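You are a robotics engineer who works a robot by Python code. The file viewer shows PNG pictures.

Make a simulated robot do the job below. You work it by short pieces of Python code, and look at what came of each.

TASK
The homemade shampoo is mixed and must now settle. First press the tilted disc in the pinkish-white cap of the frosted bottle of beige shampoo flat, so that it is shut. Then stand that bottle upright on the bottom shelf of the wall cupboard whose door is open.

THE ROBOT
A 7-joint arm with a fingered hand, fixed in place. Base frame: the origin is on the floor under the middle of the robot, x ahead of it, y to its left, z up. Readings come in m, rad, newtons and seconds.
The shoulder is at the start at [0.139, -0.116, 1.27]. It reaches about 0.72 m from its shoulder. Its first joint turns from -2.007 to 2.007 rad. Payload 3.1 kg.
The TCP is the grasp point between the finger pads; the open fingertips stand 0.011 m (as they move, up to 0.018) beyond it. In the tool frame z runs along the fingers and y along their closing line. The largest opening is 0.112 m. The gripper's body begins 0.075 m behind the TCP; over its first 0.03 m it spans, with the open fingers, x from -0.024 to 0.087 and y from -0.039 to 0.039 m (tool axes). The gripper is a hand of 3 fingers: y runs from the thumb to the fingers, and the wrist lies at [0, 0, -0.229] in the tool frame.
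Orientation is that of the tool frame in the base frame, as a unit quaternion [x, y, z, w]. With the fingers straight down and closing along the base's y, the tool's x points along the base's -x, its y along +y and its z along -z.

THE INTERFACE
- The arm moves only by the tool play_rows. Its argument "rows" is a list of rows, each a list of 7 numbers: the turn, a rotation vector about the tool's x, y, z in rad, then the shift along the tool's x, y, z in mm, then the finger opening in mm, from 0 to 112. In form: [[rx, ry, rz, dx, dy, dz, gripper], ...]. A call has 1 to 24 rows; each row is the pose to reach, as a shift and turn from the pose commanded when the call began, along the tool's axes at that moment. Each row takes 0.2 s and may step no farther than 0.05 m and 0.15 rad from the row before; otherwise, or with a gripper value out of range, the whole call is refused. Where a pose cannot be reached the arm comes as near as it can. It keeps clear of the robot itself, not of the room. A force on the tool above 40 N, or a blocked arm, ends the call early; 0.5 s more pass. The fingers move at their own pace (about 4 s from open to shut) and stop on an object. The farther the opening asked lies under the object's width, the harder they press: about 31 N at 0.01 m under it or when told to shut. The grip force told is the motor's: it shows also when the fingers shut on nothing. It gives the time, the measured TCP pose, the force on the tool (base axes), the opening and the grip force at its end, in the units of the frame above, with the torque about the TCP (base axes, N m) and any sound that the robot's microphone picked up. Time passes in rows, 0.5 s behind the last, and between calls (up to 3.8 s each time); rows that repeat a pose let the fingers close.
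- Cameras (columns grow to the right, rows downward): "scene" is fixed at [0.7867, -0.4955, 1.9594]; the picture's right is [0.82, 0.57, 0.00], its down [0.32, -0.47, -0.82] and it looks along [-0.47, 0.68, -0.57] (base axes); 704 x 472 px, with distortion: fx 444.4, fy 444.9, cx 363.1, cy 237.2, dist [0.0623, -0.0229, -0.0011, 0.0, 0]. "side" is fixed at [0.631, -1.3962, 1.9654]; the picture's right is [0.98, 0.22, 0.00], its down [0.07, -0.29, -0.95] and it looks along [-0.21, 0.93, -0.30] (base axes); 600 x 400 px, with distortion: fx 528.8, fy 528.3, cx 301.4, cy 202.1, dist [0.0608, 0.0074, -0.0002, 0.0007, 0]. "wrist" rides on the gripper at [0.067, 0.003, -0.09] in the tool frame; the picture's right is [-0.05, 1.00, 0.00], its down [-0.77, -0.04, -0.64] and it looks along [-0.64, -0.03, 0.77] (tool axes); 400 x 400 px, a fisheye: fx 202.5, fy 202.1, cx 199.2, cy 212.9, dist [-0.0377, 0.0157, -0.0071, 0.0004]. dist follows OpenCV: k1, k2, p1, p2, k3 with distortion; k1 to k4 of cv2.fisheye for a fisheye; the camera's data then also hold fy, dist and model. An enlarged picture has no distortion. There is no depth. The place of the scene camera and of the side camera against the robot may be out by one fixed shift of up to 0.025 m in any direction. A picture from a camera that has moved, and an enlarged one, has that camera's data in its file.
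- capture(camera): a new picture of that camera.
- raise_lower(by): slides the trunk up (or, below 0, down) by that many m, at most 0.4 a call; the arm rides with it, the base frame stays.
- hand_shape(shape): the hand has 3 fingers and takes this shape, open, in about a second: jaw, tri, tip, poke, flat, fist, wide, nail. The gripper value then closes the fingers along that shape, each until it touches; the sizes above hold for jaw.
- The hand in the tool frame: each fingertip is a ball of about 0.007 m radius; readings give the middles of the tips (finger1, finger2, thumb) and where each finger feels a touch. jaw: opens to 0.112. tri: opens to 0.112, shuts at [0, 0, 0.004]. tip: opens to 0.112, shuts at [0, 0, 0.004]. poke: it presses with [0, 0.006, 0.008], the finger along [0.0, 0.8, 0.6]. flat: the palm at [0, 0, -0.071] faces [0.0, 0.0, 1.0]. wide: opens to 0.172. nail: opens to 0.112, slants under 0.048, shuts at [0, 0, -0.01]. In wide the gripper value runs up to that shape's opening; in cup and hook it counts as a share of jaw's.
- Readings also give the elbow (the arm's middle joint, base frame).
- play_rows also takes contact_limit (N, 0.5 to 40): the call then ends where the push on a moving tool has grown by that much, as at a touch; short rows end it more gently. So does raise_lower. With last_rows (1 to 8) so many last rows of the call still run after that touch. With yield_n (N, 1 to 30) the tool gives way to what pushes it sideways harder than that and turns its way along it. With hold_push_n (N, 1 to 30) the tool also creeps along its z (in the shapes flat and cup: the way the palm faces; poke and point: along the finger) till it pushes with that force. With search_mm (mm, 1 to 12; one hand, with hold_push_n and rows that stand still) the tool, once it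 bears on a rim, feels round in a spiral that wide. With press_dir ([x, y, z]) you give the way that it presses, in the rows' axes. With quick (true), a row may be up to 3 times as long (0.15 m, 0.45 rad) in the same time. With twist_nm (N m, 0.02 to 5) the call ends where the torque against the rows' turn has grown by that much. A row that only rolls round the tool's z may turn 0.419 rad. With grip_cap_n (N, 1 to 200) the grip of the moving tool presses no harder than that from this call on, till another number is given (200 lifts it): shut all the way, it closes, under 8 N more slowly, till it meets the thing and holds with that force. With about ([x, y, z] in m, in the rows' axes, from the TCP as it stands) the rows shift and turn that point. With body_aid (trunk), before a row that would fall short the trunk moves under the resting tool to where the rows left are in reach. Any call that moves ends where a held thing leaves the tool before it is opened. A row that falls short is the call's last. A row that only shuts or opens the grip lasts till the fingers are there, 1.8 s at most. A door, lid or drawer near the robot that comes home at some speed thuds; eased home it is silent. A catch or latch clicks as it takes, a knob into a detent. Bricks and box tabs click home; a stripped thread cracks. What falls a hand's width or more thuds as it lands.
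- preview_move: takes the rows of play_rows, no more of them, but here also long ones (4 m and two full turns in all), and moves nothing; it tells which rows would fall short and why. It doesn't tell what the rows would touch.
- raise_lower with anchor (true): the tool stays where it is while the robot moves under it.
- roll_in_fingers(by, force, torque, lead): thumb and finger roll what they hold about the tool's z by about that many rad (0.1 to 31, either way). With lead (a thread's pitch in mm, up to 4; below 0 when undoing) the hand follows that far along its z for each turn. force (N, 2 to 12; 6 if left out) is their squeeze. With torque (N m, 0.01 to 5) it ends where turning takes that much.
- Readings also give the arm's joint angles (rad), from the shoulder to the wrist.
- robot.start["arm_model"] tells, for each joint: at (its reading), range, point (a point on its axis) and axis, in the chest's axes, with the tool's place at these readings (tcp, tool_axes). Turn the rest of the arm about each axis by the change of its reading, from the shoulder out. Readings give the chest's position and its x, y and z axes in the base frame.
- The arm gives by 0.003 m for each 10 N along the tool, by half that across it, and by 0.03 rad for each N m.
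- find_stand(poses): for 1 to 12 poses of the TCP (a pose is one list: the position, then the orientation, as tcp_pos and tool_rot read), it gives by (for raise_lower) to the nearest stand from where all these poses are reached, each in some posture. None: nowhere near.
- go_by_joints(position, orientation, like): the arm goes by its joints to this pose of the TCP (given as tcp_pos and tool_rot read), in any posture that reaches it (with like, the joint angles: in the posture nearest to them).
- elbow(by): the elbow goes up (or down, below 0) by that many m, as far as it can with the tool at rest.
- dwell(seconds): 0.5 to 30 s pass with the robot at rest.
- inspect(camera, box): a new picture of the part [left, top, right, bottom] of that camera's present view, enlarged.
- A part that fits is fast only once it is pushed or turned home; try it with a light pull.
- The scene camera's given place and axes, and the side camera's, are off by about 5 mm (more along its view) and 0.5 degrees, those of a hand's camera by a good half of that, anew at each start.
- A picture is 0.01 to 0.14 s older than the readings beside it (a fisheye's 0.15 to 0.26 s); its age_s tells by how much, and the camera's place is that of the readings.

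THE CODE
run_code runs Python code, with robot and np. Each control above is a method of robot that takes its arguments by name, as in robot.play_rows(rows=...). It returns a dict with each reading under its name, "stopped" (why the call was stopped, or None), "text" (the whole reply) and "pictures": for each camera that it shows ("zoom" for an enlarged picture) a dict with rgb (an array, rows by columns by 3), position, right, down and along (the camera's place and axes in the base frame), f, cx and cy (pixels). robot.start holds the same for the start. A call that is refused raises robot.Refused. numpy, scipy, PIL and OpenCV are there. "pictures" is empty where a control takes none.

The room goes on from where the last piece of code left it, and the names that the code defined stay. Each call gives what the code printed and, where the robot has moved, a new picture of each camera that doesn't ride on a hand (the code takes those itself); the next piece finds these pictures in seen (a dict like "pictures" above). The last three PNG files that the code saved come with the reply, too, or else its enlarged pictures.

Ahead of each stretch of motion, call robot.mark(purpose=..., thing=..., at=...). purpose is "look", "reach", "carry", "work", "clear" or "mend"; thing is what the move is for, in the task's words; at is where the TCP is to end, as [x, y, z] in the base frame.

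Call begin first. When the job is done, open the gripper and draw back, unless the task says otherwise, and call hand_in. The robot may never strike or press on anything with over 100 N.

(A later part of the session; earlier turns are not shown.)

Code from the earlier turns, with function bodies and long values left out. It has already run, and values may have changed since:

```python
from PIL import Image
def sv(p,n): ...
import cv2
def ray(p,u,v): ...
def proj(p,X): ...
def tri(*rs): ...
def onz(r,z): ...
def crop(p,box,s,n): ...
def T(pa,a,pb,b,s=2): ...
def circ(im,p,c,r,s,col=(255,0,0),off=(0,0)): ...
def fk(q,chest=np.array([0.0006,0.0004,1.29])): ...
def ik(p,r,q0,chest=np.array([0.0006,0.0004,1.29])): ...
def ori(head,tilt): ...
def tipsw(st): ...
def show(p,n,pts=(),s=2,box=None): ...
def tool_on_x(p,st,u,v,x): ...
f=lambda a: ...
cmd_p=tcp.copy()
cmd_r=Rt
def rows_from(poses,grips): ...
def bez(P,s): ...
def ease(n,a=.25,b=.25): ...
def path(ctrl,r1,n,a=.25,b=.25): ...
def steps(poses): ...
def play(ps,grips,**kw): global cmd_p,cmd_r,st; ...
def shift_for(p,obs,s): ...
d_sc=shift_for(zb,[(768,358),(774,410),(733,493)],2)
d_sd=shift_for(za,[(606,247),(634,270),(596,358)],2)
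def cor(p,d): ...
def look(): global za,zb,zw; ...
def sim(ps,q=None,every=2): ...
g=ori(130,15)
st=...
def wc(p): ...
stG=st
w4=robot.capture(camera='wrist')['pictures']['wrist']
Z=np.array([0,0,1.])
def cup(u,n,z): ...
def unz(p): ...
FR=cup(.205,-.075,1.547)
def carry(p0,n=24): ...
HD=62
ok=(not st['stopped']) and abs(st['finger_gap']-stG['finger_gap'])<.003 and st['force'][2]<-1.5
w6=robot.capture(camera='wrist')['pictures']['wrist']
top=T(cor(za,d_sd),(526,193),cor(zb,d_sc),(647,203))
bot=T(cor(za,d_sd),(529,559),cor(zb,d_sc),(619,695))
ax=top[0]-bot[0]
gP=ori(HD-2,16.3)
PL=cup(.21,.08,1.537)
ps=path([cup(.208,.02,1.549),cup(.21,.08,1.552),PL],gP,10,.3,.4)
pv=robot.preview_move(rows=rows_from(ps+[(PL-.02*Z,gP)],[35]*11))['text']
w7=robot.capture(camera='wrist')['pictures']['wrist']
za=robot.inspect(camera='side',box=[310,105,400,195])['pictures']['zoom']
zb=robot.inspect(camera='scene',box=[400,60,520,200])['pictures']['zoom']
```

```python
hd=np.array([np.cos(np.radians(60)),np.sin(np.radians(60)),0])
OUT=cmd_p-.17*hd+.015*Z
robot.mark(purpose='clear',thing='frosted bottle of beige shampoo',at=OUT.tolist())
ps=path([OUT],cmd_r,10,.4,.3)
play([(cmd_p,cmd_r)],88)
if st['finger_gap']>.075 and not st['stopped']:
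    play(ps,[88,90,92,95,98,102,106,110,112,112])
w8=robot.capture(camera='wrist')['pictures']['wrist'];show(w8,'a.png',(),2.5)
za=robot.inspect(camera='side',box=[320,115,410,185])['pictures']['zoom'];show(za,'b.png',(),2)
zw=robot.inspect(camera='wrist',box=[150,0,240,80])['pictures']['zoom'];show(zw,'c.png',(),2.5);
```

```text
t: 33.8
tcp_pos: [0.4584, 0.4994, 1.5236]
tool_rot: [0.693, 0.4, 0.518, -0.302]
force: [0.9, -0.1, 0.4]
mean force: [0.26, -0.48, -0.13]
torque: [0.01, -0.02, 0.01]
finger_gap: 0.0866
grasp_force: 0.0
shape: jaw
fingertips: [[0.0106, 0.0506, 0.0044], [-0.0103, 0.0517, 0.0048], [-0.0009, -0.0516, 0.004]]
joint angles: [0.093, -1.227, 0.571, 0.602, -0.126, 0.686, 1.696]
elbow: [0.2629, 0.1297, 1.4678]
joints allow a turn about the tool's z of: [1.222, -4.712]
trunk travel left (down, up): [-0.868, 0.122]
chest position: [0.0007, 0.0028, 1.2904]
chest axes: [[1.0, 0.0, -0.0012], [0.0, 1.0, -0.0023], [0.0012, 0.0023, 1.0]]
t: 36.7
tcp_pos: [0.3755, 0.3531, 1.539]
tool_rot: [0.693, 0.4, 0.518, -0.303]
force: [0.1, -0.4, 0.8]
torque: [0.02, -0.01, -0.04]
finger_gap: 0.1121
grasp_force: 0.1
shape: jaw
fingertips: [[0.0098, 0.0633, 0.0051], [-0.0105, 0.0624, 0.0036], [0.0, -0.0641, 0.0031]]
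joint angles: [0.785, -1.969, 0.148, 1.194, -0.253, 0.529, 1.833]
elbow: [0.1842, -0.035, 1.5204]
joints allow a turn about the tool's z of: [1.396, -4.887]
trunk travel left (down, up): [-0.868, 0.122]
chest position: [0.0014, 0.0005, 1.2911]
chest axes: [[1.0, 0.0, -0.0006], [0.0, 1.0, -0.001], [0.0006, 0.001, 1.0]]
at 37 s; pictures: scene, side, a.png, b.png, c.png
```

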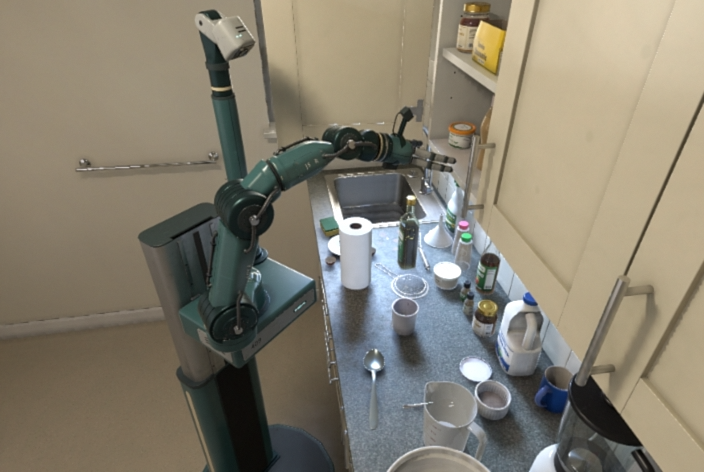

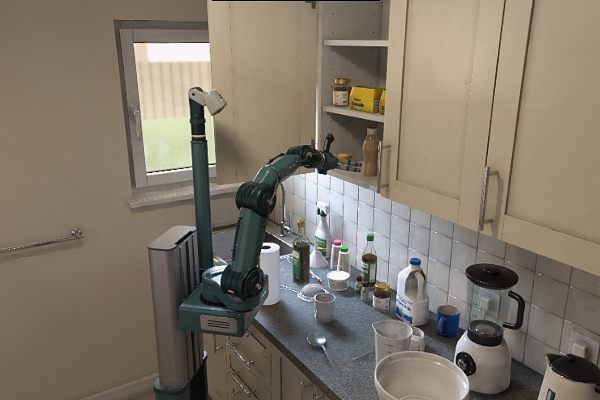

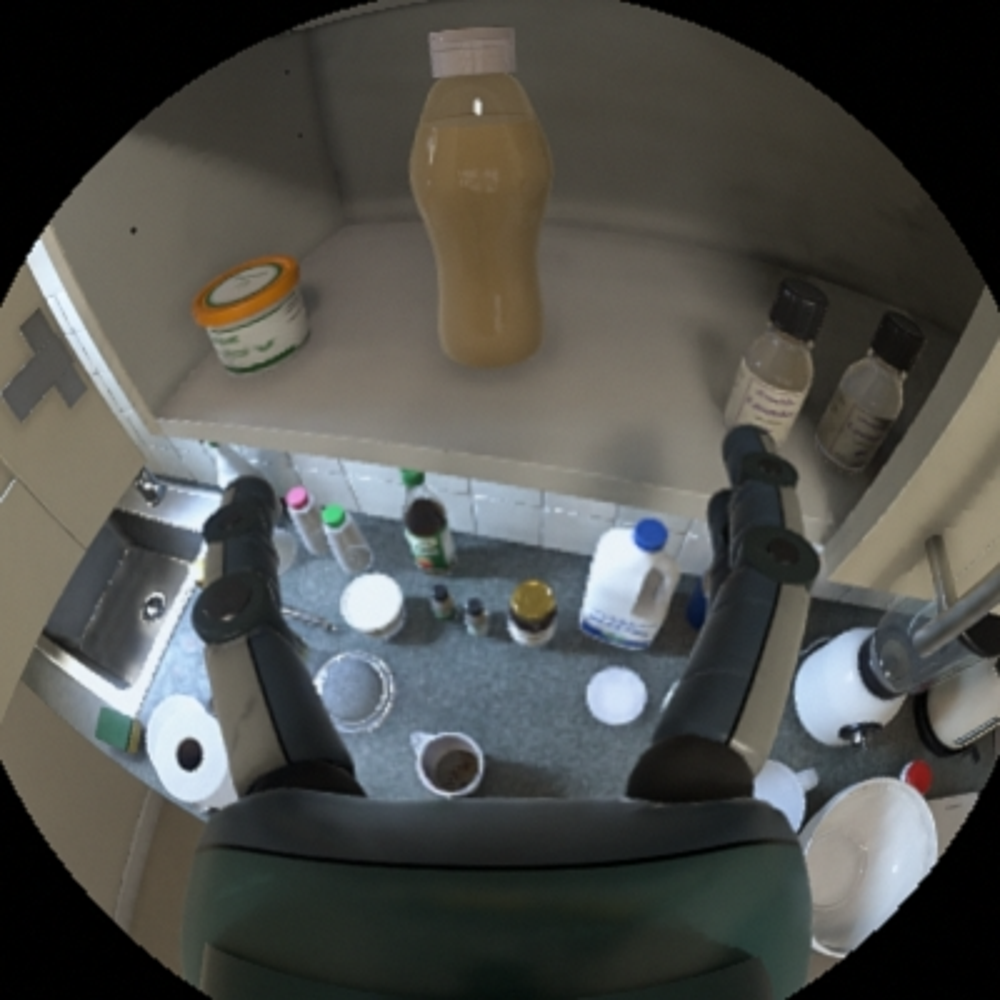

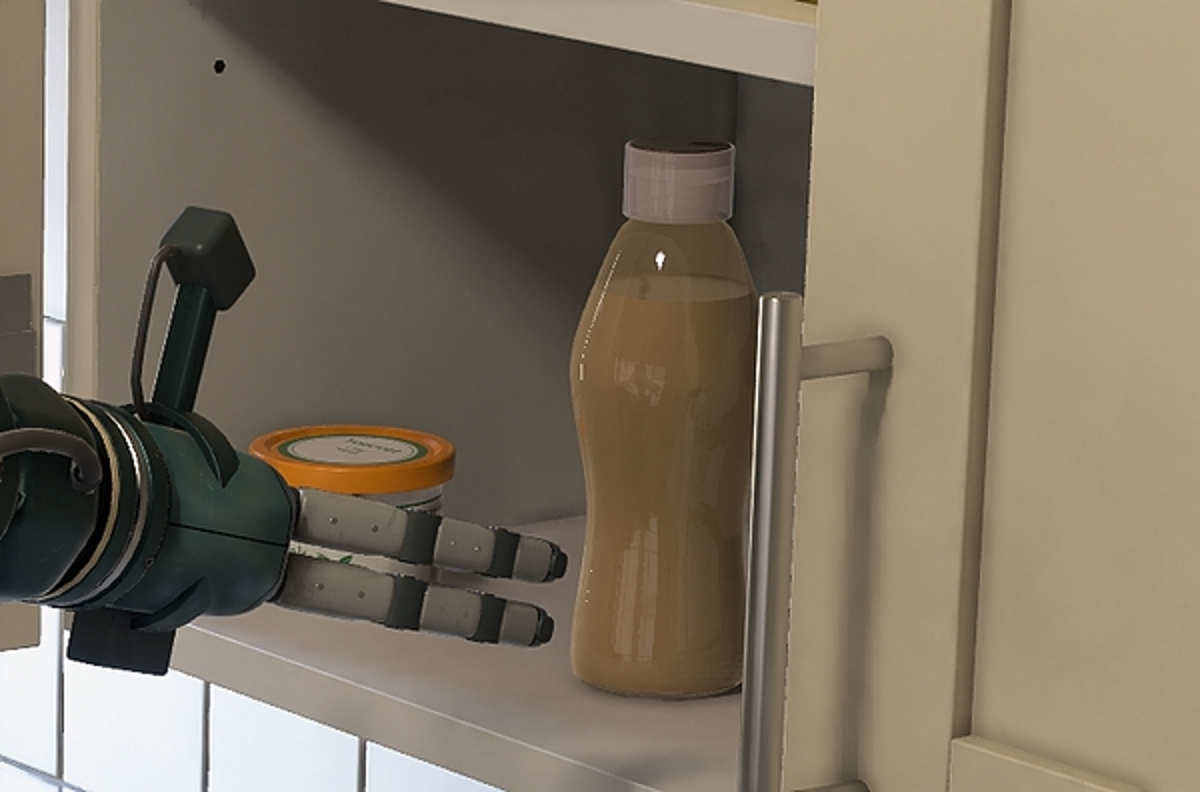

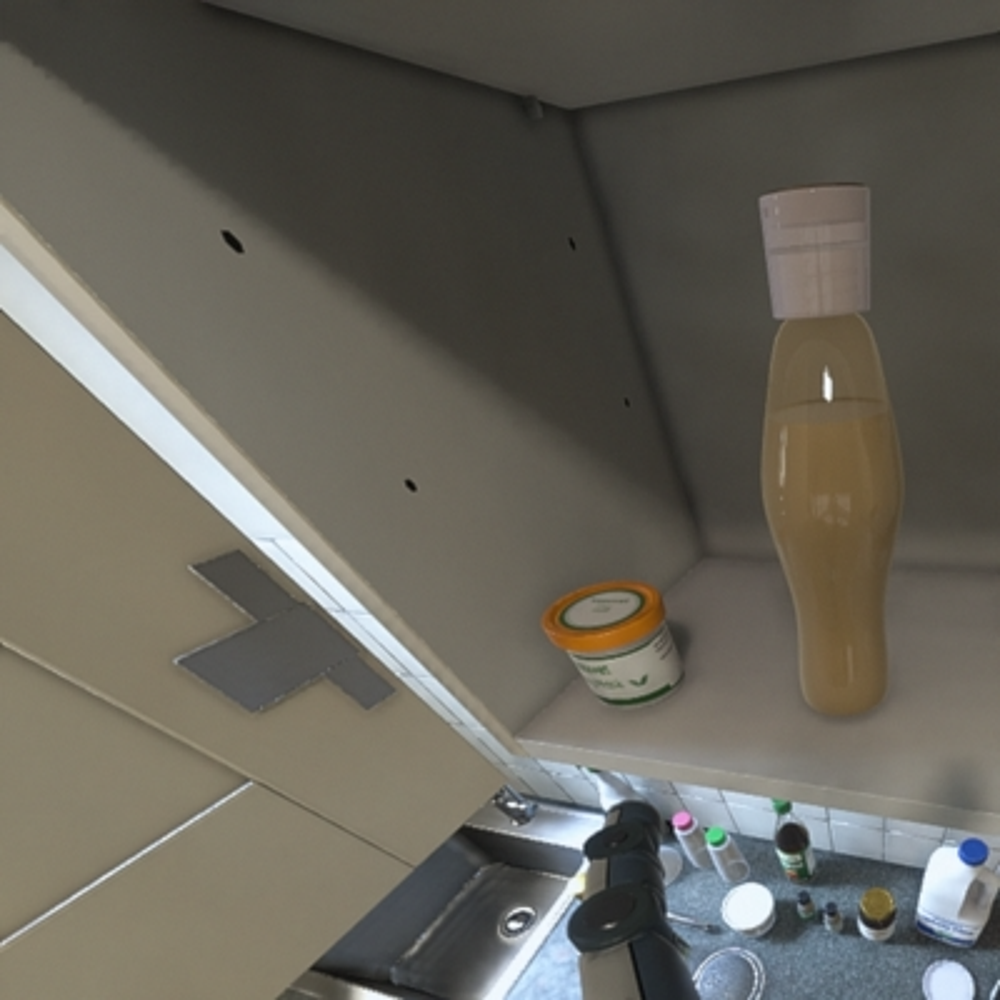

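Request:
hand_in()

```text
Handed in.
```

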